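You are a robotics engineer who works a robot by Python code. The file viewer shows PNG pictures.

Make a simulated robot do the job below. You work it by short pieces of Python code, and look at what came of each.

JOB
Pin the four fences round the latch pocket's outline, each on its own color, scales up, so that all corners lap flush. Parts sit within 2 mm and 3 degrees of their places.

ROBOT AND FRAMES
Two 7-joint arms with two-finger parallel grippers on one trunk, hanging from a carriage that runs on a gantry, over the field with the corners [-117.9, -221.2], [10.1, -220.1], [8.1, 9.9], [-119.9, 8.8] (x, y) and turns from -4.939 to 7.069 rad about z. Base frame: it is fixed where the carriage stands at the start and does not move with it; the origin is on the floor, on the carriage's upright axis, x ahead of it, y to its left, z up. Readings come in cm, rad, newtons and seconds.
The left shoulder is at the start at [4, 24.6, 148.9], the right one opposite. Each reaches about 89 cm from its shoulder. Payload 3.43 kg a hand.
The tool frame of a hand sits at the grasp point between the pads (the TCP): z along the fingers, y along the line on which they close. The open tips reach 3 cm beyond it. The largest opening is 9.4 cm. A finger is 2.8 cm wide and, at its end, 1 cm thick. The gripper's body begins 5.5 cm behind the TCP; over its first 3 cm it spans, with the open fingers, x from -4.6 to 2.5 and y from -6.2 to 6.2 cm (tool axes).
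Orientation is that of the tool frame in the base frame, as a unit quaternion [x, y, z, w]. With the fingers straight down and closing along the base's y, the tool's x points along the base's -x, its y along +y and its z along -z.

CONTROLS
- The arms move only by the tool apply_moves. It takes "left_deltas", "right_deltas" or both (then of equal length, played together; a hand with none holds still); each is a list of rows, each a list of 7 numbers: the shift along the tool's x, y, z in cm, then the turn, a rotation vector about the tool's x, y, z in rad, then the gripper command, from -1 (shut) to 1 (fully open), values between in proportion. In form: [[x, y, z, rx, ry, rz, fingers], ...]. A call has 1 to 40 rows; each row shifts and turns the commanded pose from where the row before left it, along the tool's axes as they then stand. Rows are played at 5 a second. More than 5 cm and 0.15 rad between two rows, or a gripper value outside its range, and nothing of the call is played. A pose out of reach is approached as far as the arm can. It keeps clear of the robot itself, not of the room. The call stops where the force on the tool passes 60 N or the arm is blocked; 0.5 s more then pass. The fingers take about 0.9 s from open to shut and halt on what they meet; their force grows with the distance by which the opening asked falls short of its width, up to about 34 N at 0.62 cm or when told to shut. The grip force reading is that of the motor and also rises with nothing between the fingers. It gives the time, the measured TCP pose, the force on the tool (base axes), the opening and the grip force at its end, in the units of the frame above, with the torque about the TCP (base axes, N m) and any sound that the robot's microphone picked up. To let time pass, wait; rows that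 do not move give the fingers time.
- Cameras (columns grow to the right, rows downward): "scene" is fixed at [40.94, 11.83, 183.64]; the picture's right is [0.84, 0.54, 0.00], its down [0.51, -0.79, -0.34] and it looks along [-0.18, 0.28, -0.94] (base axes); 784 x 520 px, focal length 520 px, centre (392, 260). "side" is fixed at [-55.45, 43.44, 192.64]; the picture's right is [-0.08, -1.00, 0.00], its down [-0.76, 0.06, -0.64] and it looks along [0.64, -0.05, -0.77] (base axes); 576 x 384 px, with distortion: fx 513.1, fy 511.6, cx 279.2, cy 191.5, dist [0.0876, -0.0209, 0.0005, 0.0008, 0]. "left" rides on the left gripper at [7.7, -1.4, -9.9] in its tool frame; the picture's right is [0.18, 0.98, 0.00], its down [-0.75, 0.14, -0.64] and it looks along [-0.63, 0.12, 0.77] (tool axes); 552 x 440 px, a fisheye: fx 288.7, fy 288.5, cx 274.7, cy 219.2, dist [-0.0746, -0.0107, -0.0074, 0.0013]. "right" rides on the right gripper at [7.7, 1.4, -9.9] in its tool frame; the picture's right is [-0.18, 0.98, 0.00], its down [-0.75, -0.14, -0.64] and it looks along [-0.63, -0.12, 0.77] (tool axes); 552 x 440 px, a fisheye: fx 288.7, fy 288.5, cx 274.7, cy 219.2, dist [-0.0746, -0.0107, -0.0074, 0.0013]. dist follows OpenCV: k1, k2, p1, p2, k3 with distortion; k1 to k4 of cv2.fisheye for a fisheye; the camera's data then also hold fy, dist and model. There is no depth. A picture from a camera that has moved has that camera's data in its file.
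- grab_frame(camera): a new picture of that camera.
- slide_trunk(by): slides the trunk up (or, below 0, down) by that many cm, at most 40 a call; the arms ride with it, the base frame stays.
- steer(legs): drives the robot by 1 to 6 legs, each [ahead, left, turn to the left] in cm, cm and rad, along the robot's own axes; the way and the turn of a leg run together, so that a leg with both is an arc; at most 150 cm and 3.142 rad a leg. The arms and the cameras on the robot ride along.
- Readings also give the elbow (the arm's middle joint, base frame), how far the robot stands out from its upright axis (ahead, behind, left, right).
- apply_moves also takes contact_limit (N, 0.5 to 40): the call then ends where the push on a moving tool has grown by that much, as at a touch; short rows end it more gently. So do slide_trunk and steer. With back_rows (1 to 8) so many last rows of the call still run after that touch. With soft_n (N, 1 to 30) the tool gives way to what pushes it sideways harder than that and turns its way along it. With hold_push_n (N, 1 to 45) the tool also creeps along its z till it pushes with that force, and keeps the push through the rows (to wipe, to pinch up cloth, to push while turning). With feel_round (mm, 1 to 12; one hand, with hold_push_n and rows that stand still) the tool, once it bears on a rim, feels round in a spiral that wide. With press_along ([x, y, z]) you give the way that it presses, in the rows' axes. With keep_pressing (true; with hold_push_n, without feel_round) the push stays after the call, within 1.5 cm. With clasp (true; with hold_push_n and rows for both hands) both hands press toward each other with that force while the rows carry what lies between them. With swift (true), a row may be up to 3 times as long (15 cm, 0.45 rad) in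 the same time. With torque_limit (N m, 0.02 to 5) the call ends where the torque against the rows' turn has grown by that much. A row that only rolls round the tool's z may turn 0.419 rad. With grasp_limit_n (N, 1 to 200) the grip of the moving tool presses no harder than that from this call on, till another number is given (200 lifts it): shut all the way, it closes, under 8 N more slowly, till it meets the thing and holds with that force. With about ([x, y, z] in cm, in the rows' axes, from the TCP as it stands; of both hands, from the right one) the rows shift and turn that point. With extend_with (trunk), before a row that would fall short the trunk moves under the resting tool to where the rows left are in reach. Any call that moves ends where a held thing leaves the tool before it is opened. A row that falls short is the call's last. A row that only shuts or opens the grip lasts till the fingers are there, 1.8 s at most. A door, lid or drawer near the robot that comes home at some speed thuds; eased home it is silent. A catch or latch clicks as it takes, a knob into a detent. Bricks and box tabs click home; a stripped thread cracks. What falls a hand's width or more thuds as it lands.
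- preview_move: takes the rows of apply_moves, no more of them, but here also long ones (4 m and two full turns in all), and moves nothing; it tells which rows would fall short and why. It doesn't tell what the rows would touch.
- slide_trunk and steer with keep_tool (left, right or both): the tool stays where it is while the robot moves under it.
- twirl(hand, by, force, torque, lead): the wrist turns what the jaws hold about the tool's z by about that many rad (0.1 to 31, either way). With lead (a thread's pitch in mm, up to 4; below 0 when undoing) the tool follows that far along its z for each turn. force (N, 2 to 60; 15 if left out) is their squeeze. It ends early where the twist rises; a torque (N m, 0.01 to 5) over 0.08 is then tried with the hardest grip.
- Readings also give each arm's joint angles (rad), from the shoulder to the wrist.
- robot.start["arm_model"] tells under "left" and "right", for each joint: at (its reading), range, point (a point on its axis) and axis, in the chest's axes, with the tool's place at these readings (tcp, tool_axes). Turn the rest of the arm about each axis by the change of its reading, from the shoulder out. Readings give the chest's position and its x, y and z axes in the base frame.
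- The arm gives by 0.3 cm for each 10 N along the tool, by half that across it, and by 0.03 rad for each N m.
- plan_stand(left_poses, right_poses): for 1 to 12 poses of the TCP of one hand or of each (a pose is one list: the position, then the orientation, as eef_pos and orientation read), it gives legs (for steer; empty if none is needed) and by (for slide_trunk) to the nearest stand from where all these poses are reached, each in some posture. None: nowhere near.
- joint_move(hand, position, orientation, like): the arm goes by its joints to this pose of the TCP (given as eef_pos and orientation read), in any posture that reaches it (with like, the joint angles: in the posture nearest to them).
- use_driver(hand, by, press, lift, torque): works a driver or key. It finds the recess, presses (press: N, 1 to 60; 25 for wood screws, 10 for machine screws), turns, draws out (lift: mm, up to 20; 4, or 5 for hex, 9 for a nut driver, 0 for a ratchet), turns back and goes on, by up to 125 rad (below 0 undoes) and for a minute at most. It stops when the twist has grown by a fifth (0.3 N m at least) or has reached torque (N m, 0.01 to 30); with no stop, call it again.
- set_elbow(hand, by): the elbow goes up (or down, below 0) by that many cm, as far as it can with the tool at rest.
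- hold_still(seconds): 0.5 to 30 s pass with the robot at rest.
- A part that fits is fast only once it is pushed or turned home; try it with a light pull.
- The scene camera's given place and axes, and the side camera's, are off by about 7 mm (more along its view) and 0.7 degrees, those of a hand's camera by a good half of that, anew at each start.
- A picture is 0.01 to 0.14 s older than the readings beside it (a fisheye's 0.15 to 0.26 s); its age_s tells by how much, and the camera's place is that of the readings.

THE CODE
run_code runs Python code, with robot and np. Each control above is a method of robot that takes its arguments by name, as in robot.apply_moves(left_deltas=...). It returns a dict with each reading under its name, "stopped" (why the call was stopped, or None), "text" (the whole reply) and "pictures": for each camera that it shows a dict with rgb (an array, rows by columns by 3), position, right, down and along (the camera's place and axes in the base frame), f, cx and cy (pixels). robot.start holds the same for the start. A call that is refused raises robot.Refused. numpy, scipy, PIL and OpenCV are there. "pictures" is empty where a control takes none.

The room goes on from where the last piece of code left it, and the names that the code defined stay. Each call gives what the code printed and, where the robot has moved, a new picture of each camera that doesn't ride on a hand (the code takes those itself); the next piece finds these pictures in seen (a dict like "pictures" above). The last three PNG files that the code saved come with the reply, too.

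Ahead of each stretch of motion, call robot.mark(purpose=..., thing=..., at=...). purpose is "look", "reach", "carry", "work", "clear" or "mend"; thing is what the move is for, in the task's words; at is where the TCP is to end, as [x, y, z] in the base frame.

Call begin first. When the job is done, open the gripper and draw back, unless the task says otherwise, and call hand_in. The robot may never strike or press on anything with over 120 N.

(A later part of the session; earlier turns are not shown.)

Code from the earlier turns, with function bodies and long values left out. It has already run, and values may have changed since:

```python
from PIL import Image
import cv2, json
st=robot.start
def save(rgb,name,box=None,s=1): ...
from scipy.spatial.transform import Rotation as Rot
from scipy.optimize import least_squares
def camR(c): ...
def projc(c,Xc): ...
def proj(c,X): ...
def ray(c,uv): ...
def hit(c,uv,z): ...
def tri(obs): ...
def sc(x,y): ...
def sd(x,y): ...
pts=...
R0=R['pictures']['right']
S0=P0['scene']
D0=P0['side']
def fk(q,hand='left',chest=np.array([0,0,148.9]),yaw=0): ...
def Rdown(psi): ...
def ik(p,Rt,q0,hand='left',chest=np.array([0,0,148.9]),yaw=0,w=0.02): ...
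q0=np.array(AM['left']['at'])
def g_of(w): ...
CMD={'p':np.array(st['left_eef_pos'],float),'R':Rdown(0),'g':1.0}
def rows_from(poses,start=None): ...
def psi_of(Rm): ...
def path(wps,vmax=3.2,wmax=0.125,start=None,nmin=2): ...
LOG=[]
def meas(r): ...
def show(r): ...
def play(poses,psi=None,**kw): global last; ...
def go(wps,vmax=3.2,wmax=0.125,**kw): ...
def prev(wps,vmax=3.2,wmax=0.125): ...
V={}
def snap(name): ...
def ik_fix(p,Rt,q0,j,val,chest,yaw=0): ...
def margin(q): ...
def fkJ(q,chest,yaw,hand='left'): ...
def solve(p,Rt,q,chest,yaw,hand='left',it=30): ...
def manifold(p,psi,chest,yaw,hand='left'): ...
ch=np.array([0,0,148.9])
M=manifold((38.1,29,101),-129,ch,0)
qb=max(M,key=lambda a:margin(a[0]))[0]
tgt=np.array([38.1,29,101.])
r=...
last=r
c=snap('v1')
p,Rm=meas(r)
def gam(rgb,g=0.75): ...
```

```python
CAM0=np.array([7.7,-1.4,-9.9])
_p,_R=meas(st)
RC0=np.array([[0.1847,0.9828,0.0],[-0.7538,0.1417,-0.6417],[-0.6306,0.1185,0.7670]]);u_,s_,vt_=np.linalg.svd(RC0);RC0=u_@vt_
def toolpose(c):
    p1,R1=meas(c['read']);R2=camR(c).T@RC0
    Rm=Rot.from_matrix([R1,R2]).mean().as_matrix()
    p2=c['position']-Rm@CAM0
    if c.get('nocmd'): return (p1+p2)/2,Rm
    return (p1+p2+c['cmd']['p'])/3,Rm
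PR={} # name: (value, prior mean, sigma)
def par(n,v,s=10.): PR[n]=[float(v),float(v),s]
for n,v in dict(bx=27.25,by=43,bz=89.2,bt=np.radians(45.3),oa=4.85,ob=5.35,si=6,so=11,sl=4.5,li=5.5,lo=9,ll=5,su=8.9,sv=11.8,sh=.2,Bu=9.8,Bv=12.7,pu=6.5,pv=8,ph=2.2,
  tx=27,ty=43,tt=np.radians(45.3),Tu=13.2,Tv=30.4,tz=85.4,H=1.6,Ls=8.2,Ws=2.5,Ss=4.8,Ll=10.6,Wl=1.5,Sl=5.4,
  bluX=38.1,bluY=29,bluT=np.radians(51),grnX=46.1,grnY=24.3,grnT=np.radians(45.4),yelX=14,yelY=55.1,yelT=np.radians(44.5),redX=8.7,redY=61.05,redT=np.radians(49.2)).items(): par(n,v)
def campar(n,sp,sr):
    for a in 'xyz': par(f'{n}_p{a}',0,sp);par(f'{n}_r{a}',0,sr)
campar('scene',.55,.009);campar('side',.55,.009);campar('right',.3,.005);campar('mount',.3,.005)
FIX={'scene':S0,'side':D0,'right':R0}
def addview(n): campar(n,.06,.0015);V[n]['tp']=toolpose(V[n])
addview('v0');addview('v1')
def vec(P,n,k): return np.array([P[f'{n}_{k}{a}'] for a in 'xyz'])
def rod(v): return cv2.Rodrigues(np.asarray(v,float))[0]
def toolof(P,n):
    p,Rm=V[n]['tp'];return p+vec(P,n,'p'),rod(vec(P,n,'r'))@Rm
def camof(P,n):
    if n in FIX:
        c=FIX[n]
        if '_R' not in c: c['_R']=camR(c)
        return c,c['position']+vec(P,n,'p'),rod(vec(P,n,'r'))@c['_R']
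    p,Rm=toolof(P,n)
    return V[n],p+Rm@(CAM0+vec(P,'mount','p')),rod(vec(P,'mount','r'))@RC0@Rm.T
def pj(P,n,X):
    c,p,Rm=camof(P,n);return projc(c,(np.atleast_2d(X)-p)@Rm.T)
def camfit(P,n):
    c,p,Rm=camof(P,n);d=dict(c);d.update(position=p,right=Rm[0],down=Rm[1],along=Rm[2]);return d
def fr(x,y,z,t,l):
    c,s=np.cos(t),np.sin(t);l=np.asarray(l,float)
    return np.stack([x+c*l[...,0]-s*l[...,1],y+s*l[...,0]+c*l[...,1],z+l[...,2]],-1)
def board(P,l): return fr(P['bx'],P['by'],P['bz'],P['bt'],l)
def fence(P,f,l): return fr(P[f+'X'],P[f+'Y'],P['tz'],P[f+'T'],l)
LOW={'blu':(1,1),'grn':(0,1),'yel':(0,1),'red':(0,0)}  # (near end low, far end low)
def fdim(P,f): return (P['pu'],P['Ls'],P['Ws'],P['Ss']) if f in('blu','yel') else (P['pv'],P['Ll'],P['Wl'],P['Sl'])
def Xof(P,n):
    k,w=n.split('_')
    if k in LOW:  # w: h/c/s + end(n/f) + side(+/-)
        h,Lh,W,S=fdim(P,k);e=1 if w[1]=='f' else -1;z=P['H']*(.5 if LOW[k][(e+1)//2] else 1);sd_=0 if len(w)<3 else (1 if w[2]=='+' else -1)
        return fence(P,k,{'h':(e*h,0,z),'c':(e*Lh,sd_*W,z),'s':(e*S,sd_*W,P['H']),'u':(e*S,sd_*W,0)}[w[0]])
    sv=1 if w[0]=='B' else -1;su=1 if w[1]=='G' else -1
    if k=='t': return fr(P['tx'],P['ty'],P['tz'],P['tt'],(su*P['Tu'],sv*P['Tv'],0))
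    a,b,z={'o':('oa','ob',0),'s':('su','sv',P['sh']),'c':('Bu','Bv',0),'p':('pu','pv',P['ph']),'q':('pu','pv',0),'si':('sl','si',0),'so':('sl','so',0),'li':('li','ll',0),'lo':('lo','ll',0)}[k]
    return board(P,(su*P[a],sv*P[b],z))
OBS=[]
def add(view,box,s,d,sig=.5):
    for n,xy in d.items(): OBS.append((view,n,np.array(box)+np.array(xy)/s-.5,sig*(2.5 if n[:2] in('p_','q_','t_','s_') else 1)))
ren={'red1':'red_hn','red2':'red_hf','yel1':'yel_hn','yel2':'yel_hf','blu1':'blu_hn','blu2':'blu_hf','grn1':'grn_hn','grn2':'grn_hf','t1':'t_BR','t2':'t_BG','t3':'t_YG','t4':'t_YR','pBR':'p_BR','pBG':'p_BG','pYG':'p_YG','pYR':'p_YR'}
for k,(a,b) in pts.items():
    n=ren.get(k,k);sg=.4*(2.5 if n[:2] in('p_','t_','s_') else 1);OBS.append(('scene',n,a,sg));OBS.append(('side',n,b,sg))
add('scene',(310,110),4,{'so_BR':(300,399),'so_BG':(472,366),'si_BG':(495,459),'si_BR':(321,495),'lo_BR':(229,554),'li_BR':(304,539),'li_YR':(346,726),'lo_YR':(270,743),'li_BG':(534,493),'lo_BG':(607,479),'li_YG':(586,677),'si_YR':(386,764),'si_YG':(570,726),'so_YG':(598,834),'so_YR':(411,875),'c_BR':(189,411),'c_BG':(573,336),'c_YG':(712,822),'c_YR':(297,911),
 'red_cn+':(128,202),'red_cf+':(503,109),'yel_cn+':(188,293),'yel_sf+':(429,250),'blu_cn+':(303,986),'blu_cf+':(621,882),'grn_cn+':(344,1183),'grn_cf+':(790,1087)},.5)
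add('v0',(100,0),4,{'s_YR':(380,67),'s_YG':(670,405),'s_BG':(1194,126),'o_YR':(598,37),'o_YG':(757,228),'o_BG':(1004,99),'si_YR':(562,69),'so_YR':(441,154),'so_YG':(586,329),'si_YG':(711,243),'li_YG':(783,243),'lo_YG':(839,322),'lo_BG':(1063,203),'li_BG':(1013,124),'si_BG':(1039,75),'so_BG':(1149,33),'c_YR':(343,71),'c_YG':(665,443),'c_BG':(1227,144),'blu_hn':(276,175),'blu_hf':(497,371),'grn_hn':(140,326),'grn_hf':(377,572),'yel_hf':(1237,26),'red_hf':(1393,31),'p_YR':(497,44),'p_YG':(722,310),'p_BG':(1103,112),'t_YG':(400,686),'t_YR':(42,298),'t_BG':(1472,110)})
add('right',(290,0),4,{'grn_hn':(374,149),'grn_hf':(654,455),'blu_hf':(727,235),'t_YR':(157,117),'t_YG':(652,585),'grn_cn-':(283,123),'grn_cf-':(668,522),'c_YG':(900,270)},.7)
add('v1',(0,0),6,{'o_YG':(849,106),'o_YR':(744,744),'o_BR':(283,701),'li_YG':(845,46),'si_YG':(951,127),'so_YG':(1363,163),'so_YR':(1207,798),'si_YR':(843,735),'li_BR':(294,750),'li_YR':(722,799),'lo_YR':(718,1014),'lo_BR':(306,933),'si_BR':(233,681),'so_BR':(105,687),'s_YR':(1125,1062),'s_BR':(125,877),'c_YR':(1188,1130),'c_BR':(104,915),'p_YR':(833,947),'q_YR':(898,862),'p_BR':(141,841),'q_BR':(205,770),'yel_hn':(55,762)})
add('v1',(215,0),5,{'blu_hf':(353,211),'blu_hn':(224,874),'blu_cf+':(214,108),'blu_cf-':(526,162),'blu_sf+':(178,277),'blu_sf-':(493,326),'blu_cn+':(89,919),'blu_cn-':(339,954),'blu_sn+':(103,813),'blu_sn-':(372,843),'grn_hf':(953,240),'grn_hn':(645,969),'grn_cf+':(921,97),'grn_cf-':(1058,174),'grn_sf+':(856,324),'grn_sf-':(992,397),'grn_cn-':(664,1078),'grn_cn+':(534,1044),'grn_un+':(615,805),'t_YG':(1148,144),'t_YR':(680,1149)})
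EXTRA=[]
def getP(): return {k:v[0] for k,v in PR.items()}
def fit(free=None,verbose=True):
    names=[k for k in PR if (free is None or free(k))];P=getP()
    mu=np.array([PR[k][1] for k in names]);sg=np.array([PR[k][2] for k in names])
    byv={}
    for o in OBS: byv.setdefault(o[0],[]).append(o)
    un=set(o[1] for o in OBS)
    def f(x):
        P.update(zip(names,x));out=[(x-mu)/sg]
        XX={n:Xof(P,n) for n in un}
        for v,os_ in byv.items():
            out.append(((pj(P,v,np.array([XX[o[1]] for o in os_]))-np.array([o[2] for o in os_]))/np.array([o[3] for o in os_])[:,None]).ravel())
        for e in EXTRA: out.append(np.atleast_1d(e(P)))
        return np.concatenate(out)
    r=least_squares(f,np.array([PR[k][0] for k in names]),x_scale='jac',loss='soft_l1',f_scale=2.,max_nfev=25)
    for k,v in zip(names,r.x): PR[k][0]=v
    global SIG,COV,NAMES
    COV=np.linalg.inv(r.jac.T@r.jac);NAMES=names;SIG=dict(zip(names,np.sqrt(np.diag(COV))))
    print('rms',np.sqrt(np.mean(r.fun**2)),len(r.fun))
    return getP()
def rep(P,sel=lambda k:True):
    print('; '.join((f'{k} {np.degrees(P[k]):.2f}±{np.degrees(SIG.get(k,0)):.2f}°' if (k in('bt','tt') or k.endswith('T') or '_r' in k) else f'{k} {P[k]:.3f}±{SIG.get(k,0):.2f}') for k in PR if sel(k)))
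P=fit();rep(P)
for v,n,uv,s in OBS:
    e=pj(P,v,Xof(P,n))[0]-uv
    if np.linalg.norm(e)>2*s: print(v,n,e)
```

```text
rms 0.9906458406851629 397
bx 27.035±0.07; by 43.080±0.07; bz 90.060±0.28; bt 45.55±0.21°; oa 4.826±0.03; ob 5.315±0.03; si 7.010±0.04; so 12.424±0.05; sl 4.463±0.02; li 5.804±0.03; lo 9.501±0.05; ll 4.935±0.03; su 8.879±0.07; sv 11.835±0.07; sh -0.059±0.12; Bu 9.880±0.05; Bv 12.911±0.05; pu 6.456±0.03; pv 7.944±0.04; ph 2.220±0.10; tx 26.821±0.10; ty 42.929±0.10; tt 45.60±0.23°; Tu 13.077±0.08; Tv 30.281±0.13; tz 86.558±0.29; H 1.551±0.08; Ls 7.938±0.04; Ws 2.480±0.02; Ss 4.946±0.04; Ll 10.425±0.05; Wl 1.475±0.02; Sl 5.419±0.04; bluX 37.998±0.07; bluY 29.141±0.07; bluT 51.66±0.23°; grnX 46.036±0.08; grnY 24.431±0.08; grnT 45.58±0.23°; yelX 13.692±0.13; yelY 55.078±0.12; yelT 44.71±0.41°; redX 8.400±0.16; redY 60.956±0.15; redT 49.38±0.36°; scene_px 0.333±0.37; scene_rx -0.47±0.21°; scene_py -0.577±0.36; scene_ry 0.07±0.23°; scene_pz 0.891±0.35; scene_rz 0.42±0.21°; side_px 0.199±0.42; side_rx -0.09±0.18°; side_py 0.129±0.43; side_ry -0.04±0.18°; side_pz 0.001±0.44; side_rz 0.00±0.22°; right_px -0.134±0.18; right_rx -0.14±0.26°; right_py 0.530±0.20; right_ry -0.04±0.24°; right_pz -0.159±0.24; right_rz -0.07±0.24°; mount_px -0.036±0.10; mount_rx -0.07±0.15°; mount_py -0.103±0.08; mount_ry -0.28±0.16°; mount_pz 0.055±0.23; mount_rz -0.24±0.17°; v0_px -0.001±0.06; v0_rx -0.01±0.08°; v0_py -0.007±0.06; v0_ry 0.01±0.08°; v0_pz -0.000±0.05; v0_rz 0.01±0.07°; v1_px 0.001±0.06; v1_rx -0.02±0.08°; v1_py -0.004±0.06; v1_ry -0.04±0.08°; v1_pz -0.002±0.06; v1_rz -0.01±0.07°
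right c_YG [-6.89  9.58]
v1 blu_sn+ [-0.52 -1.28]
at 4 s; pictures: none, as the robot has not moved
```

```python
def toolcam(P,c):
    d=dict(c);Rm=rod(vec(P,'mount','r'))@RC0
    d.update(position=CAM0+vec(P,'mount','p'),right=Rm[0],down=Rm[1],along=Rm[2]);return d
tc=toolcam(P,V['v1'])
def hitax(c,uv,ax,val):
    d=ray(c,uv);t=(val-c['position'][ax])/d[:,ax];return c['position']+d*t[:,None]
for pts_ in ([(455,362),(425,357),(405,370),(385,400),(370,422),(335,430),(310,465),(270,530),(230,605)],[(925,437),(950,442),(968,465),(985,495),(1000,520),(1025,530),(1050,580),(1110,705)]):
    print(hitax(tc,np.array(pts_)/2.5-.5,0,1.4))
print('inner faces')
print(hitax(tc,np.array([(455,362),(455,480),(428,535),(433,540),(415,610),(390,675)])/2.5-.5,1,-4.7))
print(hitax(tc,np.array([(925,437),(882,537),(897,600),(930,738)])/2.5-.5,1,4.7))
im=Image.fromarray(gam(V['v1']['rgb'],.55));a=im.crop((60,130,200,290)).resize((840,960),Image.BICUBIC);b=im.crop((335,160,475,320)).resize((840,960),Image.BICUBIC)
Image.fromarray(np.hstack([a,b])).save('a.png')
save(gam(D0['rgb'],.6),'b.png',(215,10,305,105),10)
```

```text
[[ 1.4  -4.85  2.5 ]
 [ 1.4  -5.52  2.59]
 [ 1.4  -5.73  1.96]
 [ 1.4  -5.7   0.75]
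 [ 1.4  -5.7  -0.02]
 [ 1.4  -6.23 -0.38]
 [ 1.4  -6.24 -1.44]
 [ 1.4  -6.2  -3.05]
 [ 1.4  -6.15 -4.55]]
[[ 1.4   4.79  2.55]
 [ 1.4   5.41  2.58]
 [ 1.4   5.56  1.74]
 [ 1.4   5.58  0.7 ]
 [ 1.4   5.62 -0.08]
 [ 1.4   6.15 -0.25]
 [ 1.4   6.12 -1.66]
 [ 1.4   6.18 -4.47]]
inner faces
[[ 1.68 -4.7   1.95]
 [-1.13 -4.7   2.08]
 [-0.93 -4.7   0.02]
 [-1.31 -4.7   0.32]
 [-1.78 -4.7  -1.12]
 [-1.64 -4.7  -2.79]]
[[ 1.49  4.7   2.38]
 [-1.24  4.7   2.42]
 [-1.43  4.7   0.56]
 [-1.61  4.7  -2.87]]
at 4 s; pictures: a.png, b.png
```

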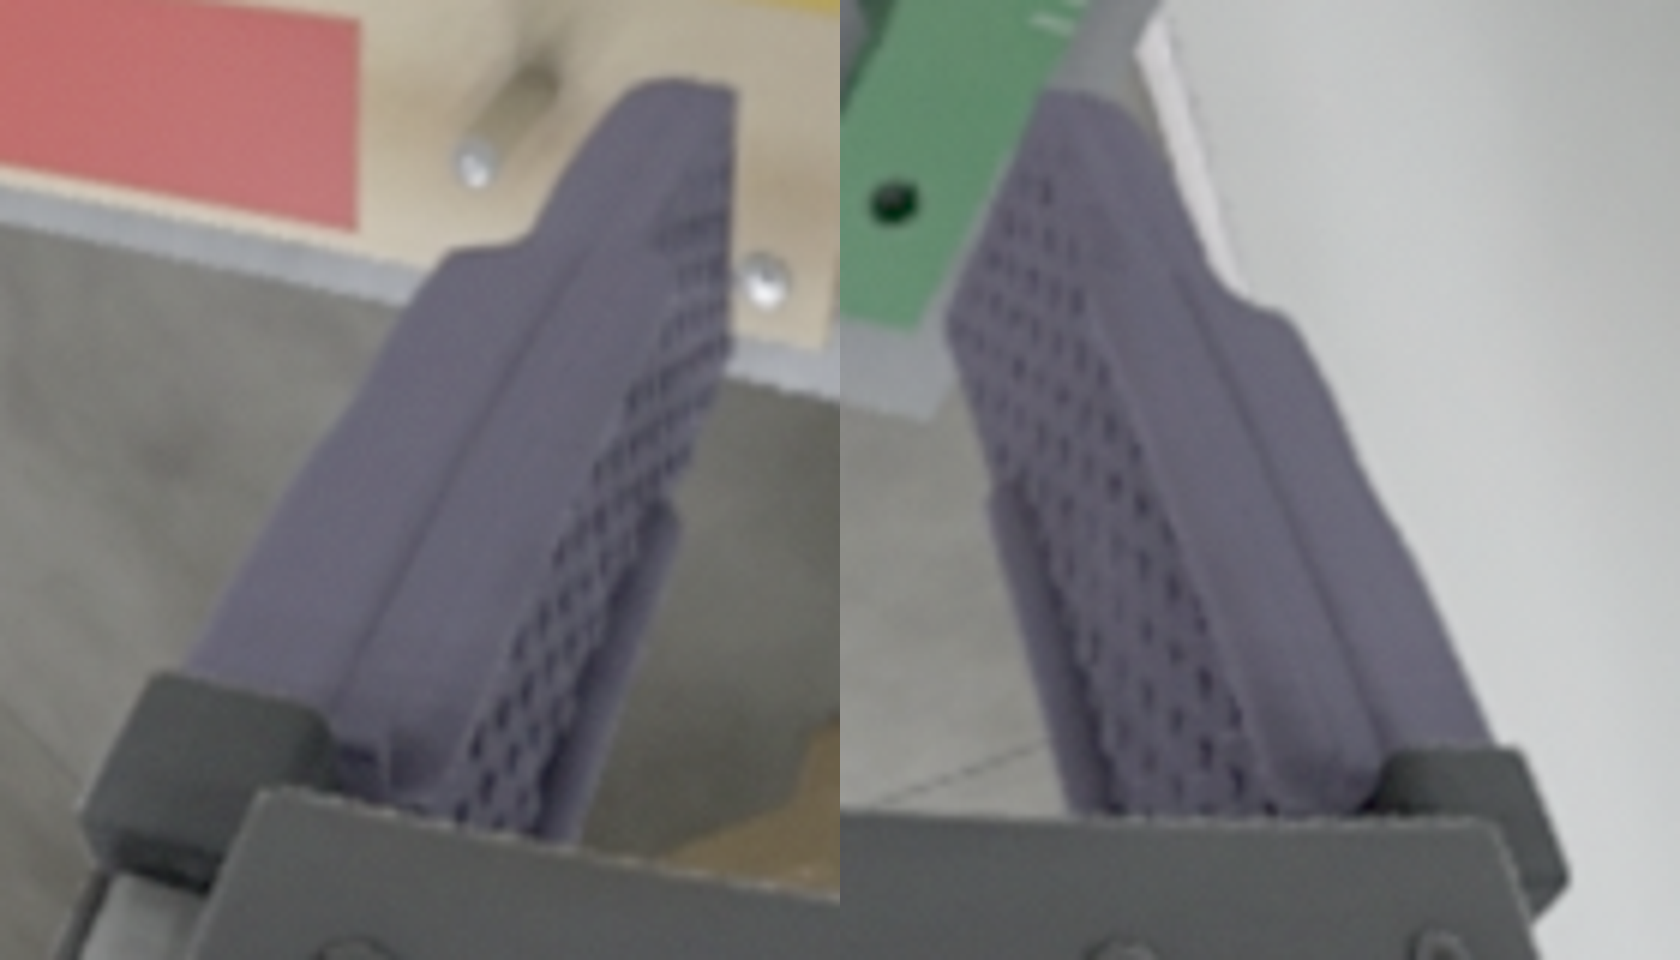

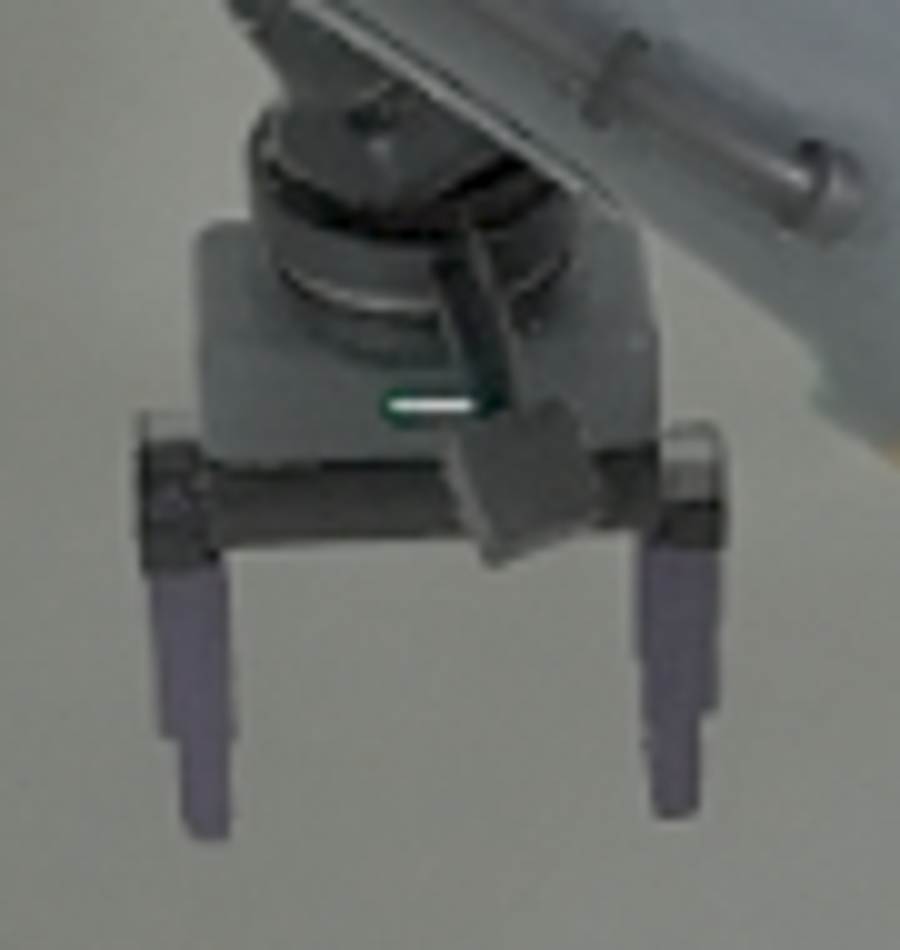

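```python
psi=np.degrees(P['bluT'])-180
prev([((P['bluX'],P['bluY'],89.9),psi,g_of(5.9))])
r=go([((P['bluX'],P['bluY'],94.0),psi,g_of(5.9))],vmax=2.0)
c=snap('v2');addview('v2');save(gam(c['rgb']),'a.png',None,2.5)
```

```text
6 every row is in reach
t 5.8 stopped None pos [38.05 29.1  93.94] psi -128.20 zaxis [   0.36    0.17 -100.  ] F [-1.0, 0.8, -1.0] T [0.02, -0.02, 0.02] w 5.89 gf 0.1
   cmd [38.   29.14 94.  ] -128.34 q [1.007, 0.892, -1.724, 1.677, -0.991, -0.403, 0.024] elbow [23.76, 48.97, 135.4] chest [-0.01, 0.13, 148.7]
at 6 s; pictures: scene, side, a.png
```

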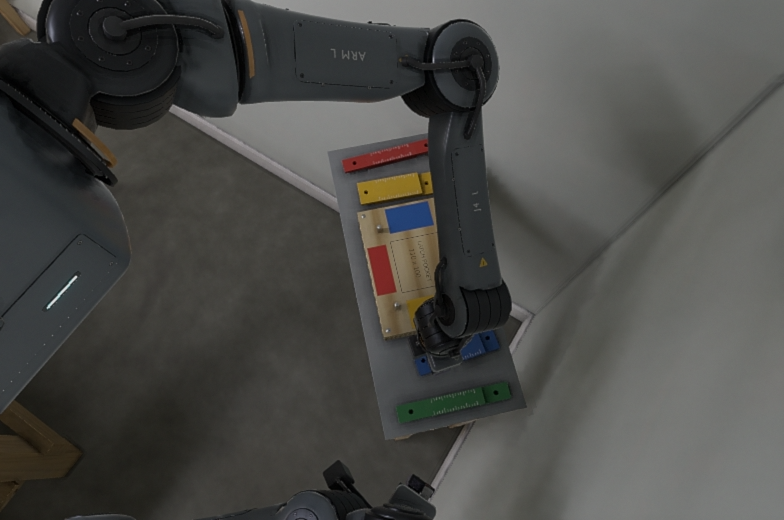

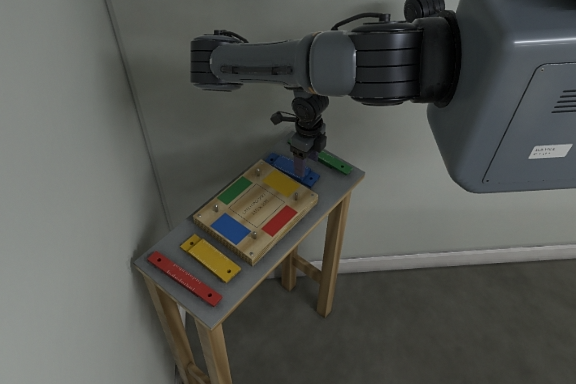

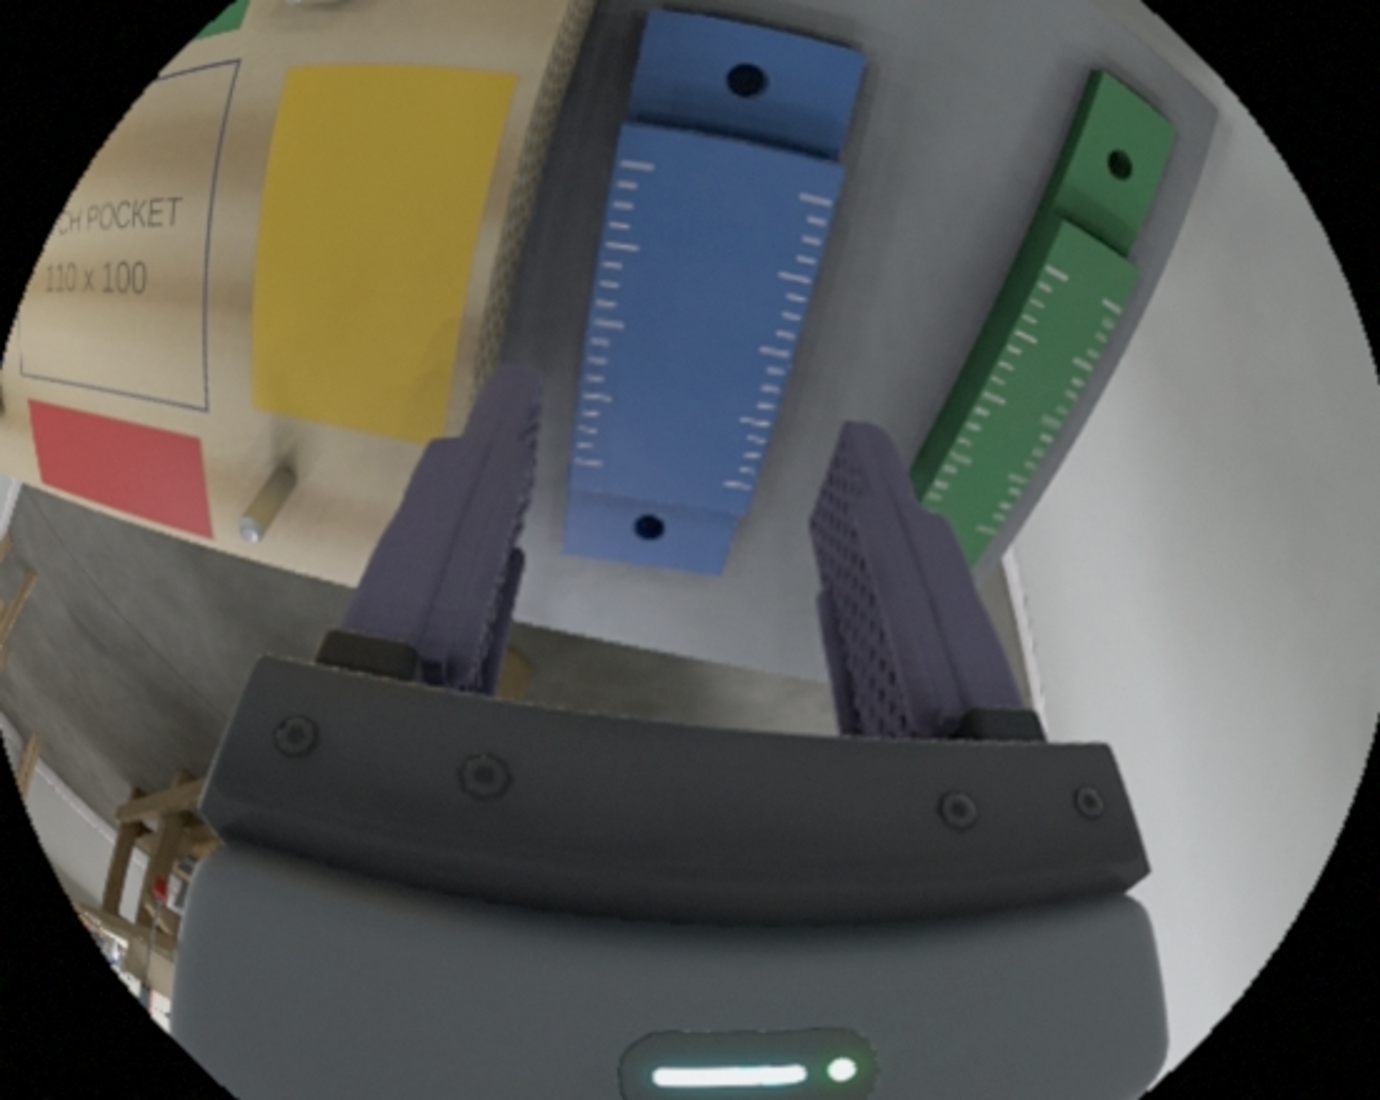

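```python
from PIL import ImageDraw
def segs(P,f):
    h,Lh,W,S=fdim(P,f);H=P['H'];zn,zf=[H*(.5 if l else 1) for l in LOW[f]];out=[]
    xn=-S if LOW[f][0] else -Lh;xf=S if LOW[f][1] else Lh
    for s in(1,-1):
        out.append(((xn,s*W,H),(xf,s*W,H)))
        if LOW[f][0]: out.append(((-Lh,s*W,zn),(-S,s*W,zn)))
        if LOW[f][1]: out.append(((S,s*W,zf),(Lh,s*W,zf)))
    out+=[((-Lh,-W,zn),(-Lh,W,zn)),((Lh,-W,zf),(Lh,W,zf))]
    if LOW[f][0]: out.append(((-S,-W,H),(-S,W,H)))
    if LOW[f][1]: out.append(((S,-W,H),(S,W,H)))
    return out
def circ(c_,r,n=24):
    t=np.linspace(0,2*np.pi,n+1);return np.array(c_)+np.c_[r*np.cos(t),r*np.sin(t),0*t]
def lines_model(P):
    Ls=[]
    for f in LOW:
        for a,b in segs(P,f): Ls.append(fence(P,f,np.linspace(a,b,12)))
        h=fdim(P,f)[0]
        for e,l in zip((-1,1),LOW[f]): Ls.append(fence(P,f,circ((e*h,0,P['H']*(.5 if l else 1)),.43)))
    def poly(ns):
        for a,b in zip(ns,ns[1:]+ns[:1]): Ls.append(np.linspace(Xof(P,a),Xof(P,b),14))
    poly(['o_BR','o_BG','o_YG','o_YR']);poly(['c_BR','c_BG','c_YG','c_YR'])
    for w in 'BY': poly([f'si_{w}R',f'si_{w}G',f'so_{w}G',f'so_{w}R'])
    for w in 'RG': poly([f'li_B{w}',f'li_Y{w}',f'lo_Y{w}',f'lo_B{w}'])
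    for w in('BR','BG','YG','YR'): Ls.append(np.linspace(Xof(P,'q_'+w),Xof(P,'p_'+w),4))
    return Ls
def overlay(P,view,name,rgb=None,box=None,s=2.5,Ls=None,dots=None):
    c,p,Rm=camof(P,view);rgb=c['rgb'] if rgb is None else rgb
    box=box or (0,0,rgb.shape[1],rgb.shape[0])
    im=Image.fromarray(gam(rgb)).crop(box);im=im.resize((int(im.width*s),int(im.height*s)),Image.BICUBIC);d=ImageDraw.Draw(im)
    for L_ in (Ls if Ls is not None else lines_model(P)):
        Xc=(L_-p)@Rm.T
        if (Xc[:,2]/np.linalg.norm(Xc,axis=1)).min()<.3: continue
        uv=(projc(c,Xc)+.5-box[:2])*s;d.line([tuple(x) for x in uv],fill=(255,0,255),width=1)
    if dots is not None:
        for x,y in (np.array(dots)+.5-box[:2])*s: d.ellipse([x-1.5,y-1.5,x+1.5,y+1.5],fill=(0,255,255))
    if name: im.save(name)
    return im
overlay(P,'v2','a.png')
overlay(P,'scene','b.png',rgb=seen['scene']['rgb'],box=(310,110,550,450),s=4)
overlay(P,'side','c.png',rgb=seen['side']['rgb'],box=(120,110,380,340),s=4)
print(last['text'])
```

```text
Traceback (most recent call last):
  File "code14", line 30, in overlay
    c,p,Rm=camof(P,view);rgb=c['rgb'] if rgb is None else rgb
           ~~~~~^^^^^^^^
  File "code11", line 31, in camof
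    p,Rm=toolof(P,n)
         ~~~~~~^^^^^
  File "code11", line 25, in toolof
    p,Rm=V[n]['tp'];return p+vec(P,n,'p'),rod(vec(P,n,'r'))@Rm
                             ~~~^^^^^^^^^
  File "code11", line 22, in vec
    def vec(P,n,k): return np.array([P[f'{n}_{k}{a}'] for a in 'xyz'])
                                     ~^^^^^^^^^^^^^^^
KeyError: 'v2_px'
at 6 s; pictures: none, as the robot has not moved
```

```python
P=getP()
overlay(P,'v2','a.png')
overlay(P,'scene','b.png',rgb=seen['scene']['rgb'],box=(310,110,550,450),s=4)
overlay(P,'side','c.png',rgb=seen['side']['rgb'],box=(120,110,380,340),s=4)
print(last['text'])
```

```text
t: 5.8
left_eef_pos: [38.05, 29.1, 93.94]
left_orientation: [0.9, 0.437, 0.002, 0.0]
left_wrist_force: [-1.0, 0.8, -1.0]
left_wrist_torque: [0.02, -0.02, 0.02]
left_gripper_width: 5.89
left_gripper_force: 0.1
left_joint angles: [1.007, 0.892, -1.724, 1.677, -0.991, -0.403, 0.024]
left_elbow: [23.76, 48.97, 135.4]
right_eef_pos: [46.21, 4.16, 112.04]
right_orientation: [0.0, 1.0, 0.0, 0.0]
right_wrist_force: [0.6, 0.1, 0.0]
right_wrist_torque: [0.05, -0.01, -0.01]
right_gripper_width: 9.42
right_gripper_force: 0.0
right_joint angles: [0.414, -0.169, -0.691, 1.559, 0.335, -2.004, 0.391]
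right_elbow: [19.93, -16.87, 119.34]
left joints allow a turn about the tool's z of: [3.316, -3.142]
trunk travel left (down, up): [-72.2, 5.9]
robot x, y, heading: [-0.09, 0.03, 0.0]
stands out: [51.2, 9.4, 56.5, 31.2]
chest position: [-0.01, 0.13, 148.7]
chest axes: [[1.0, 0.0, 0.0], [0.0, 1.0, 0.0], [0.0, 0.0, 1.0]]
at 6 s; pictures: a.png, b.png, c.png
```

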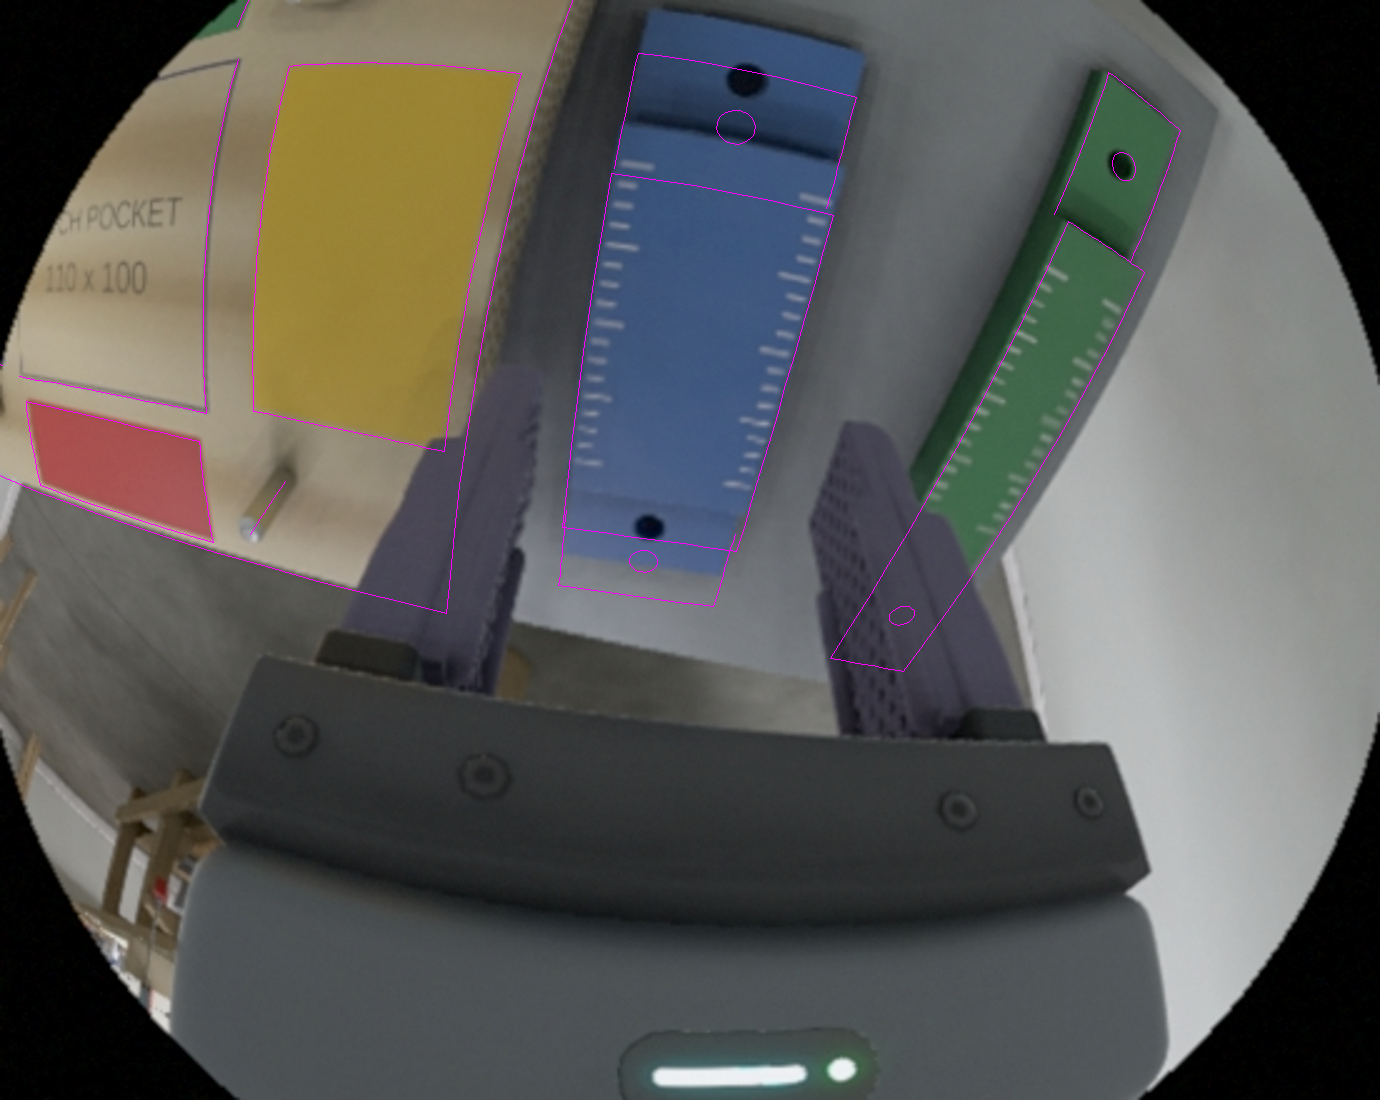

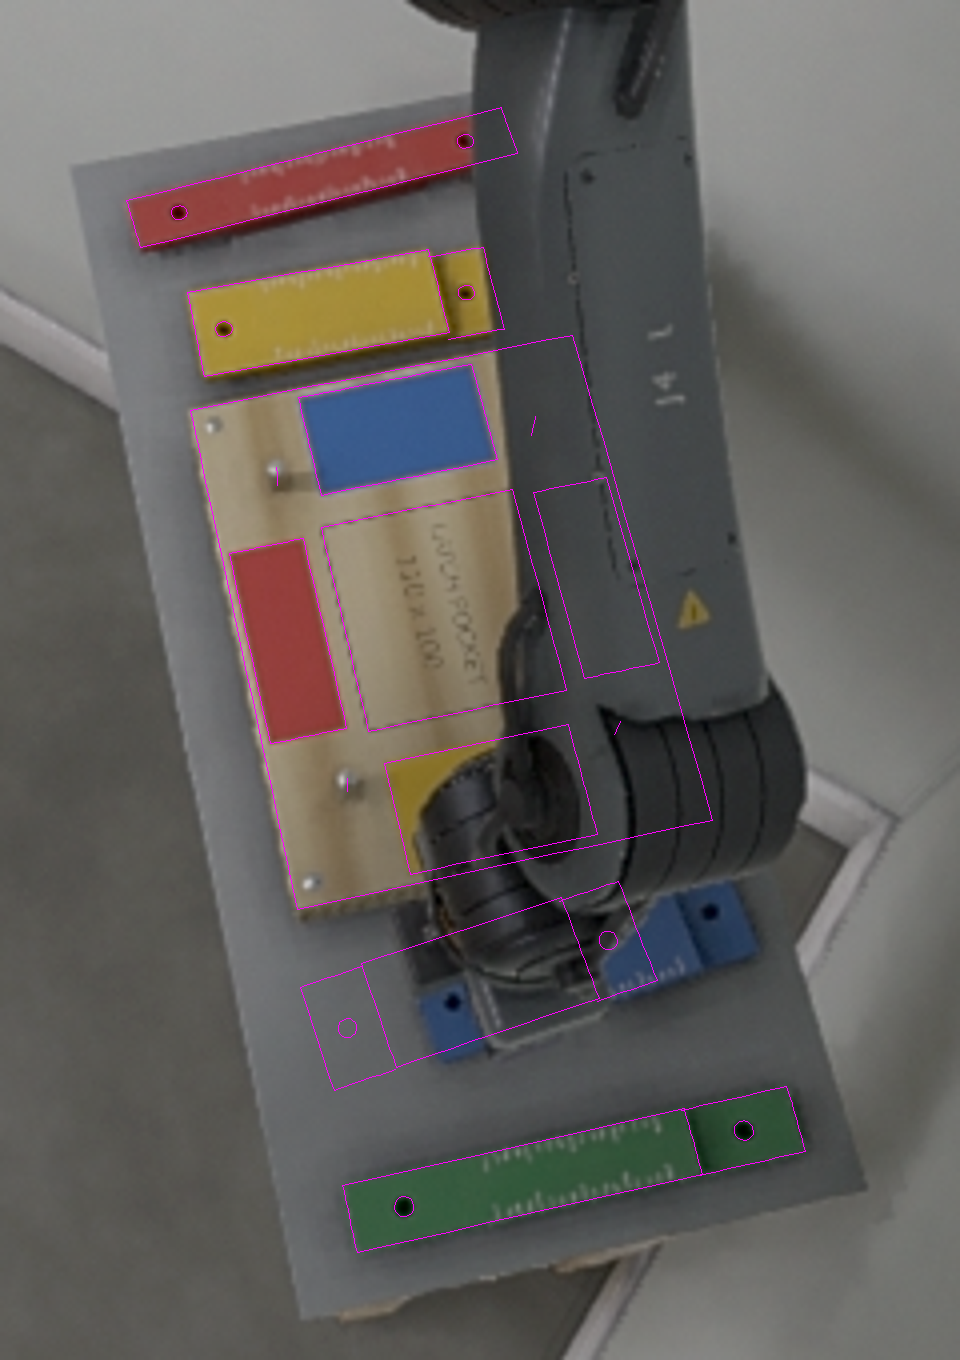

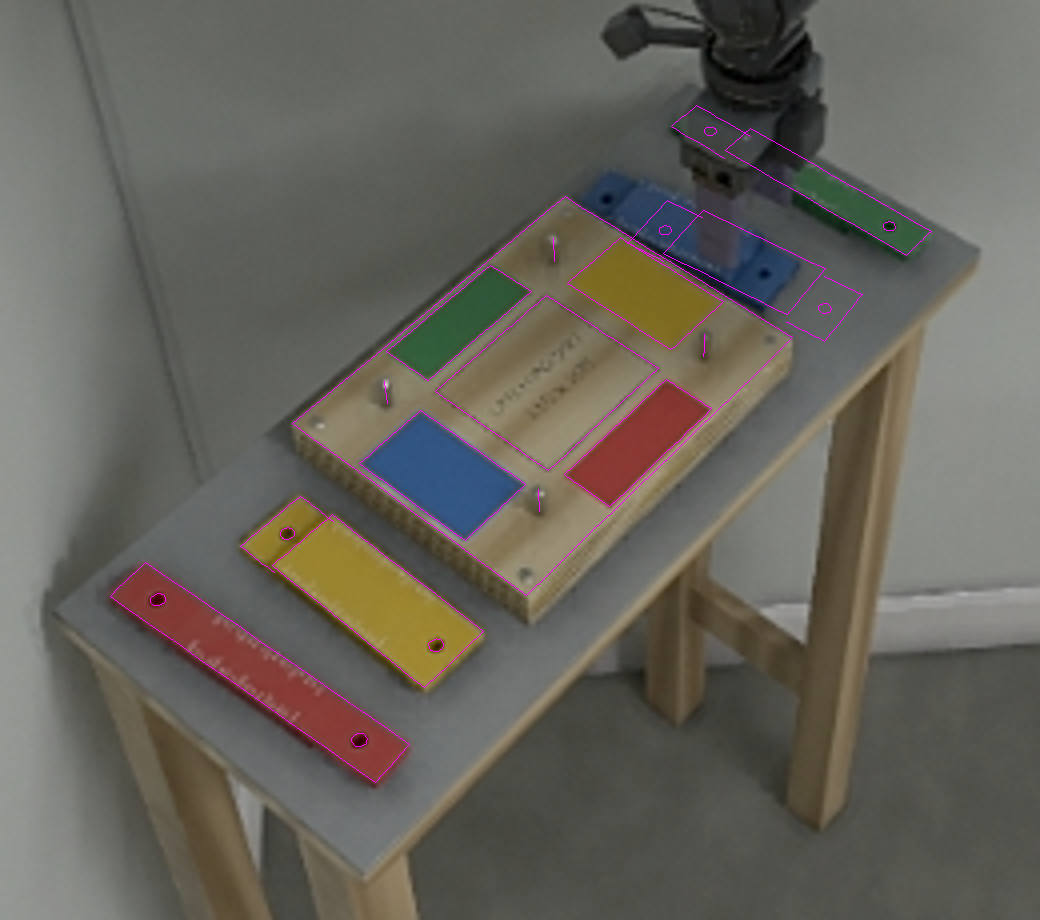

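```python
c=snap('v3');addview('v3');P=getP()
s1=robot.grab_frame(camera='scene')['pictures']['scene'];d1=robot.grab_frame(camera='side')['pictures']['side']
overlay(P,'v3','a.png')
a=overlay(P,'scene',None,rgb=s1['rgb'],box=(370,300,540,440),s=5);b=overlay(P,'side',None,rgb=d1['rgb'],box=(240,110,380,226),s=700/116)
W=Image.new('RGB',(a.width+b.width,700));W.paste(a,(0,0));W.paste(b,(a.width,0));W.save('b.png')
print(np.abs(s1['rgb'].astype(int)-seen['scene']['rgb'])[325:385,400:510].mean(), np.abs(s1['rgb'].astype(int)-seen['scene']['rgb'])[130:210,330:420].mean())
```

```text
0.7927777777777778 0.7919907407407407
at 6 s; pictures: a.png, b.png
```

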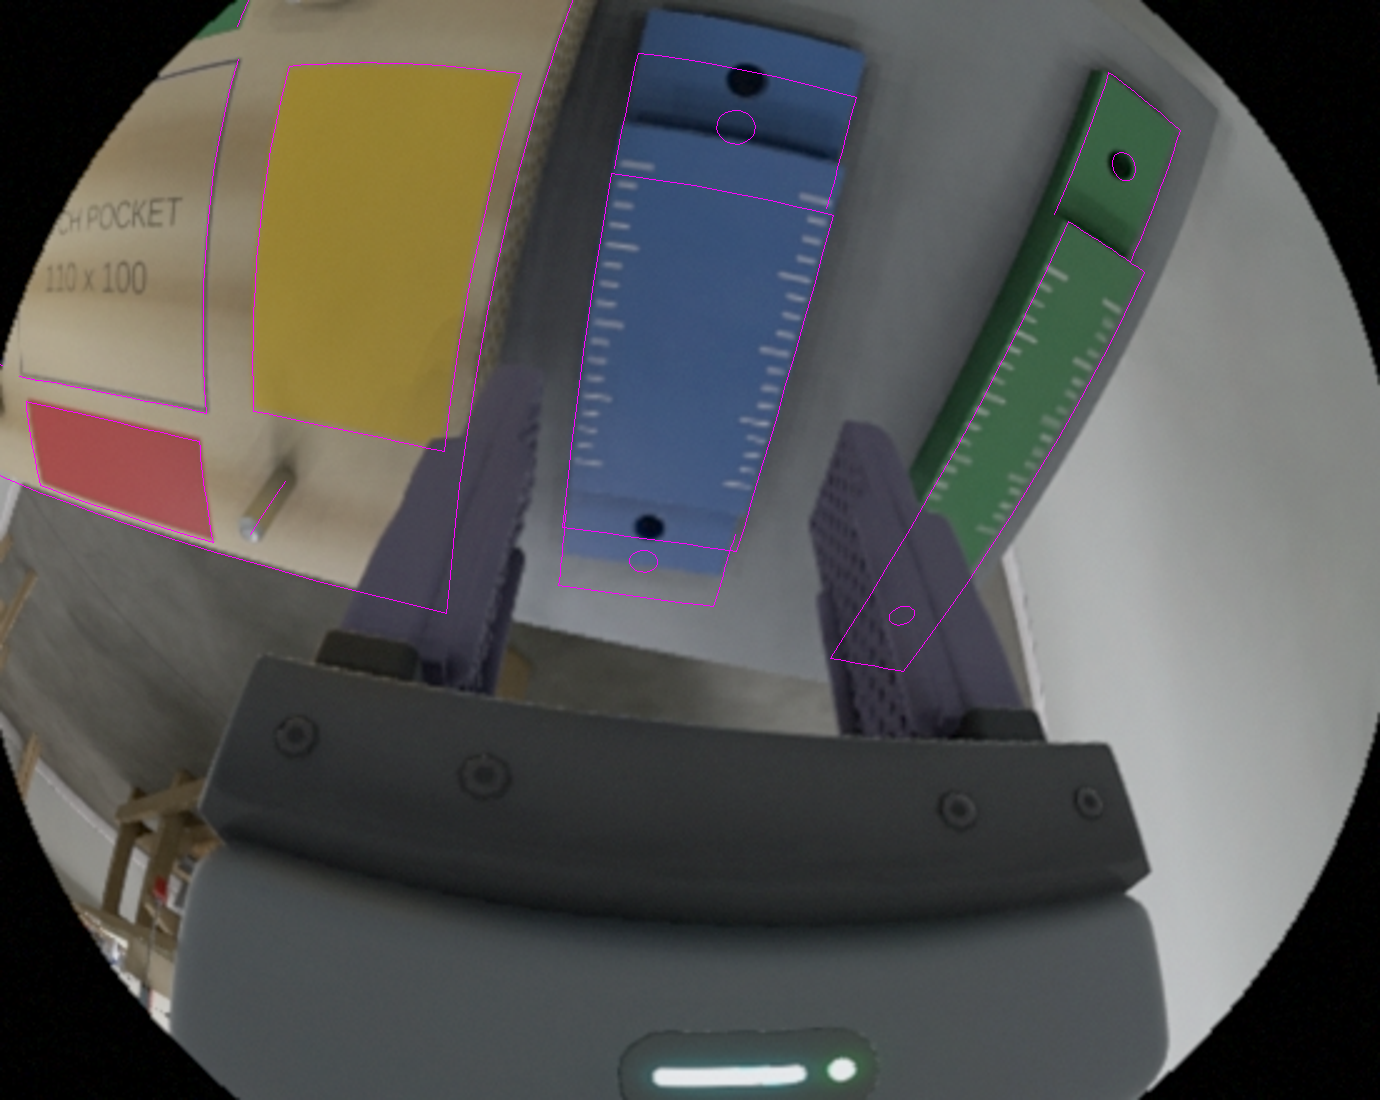

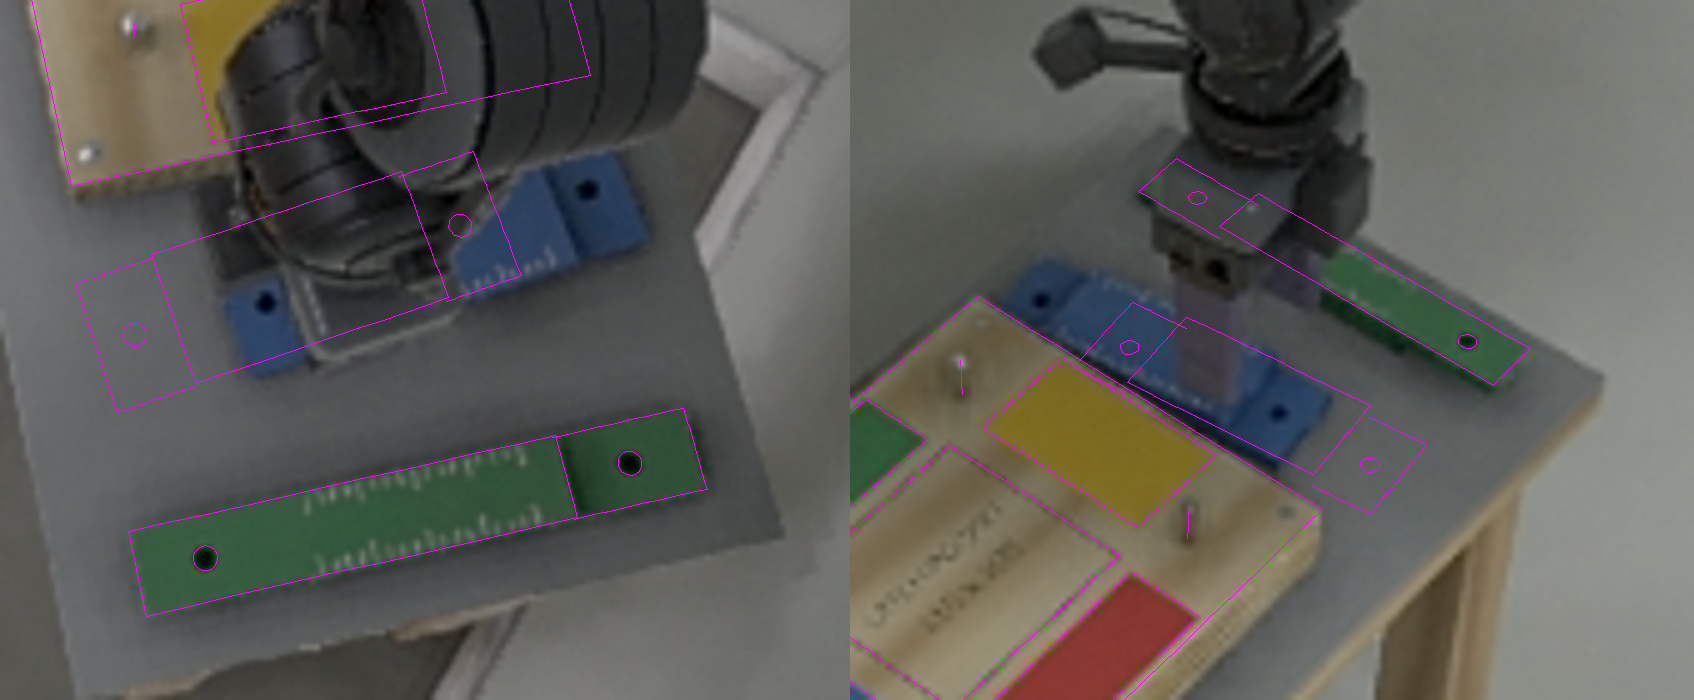

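```python
print(V['v3']['age_s'],s1['age_s'],d1['age_s'])
last=robot.hold_still(seconds=0.6);show(last)
for k in [k for k in PR if k.startswith('v3_')]: del PR[k]
c=snap('v3');addview('v3');P=getP()
s2=robot.grab_frame(camera='scene')['pictures']['scene'];d2=robot.grab_frame(camera='side')['pictures']['side']
overlay(P,'v3','a.png')
a=overlay(P,'scene',None,rgb=s2['rgb'],box=(370,300,540,440),s=5);b=overlay(P,'side',None,rgb=d2['rgb'],box=(240,110,380,226),s=700/116)
W=Image.new('RGB',(a.width+b.width,700));W.paste(a,(0,0));W.paste(b,(a.width,0));W.save('b.png')
```

```text
0.208 0.055 0.027
t 6.6 stopped None pos [38.04 29.12 93.93] psi -128.30 zaxis [   0.18    0.09 -100.  ] F [0.3, 0.2, -0.5] T [0.03, 0.02, 0.02] w 5.89 gf 0.0
   cmd [38.   29.14 94.  ] -128.34 q [1.007, 0.892, -1.724, 1.676, -0.993, -0.401, 0.023] elbow [23.76, 48.97, 135.4] chest [-0.01, 0.13, 148.7]
at 7 s; pictures: scene, side, a.png, b.png
```

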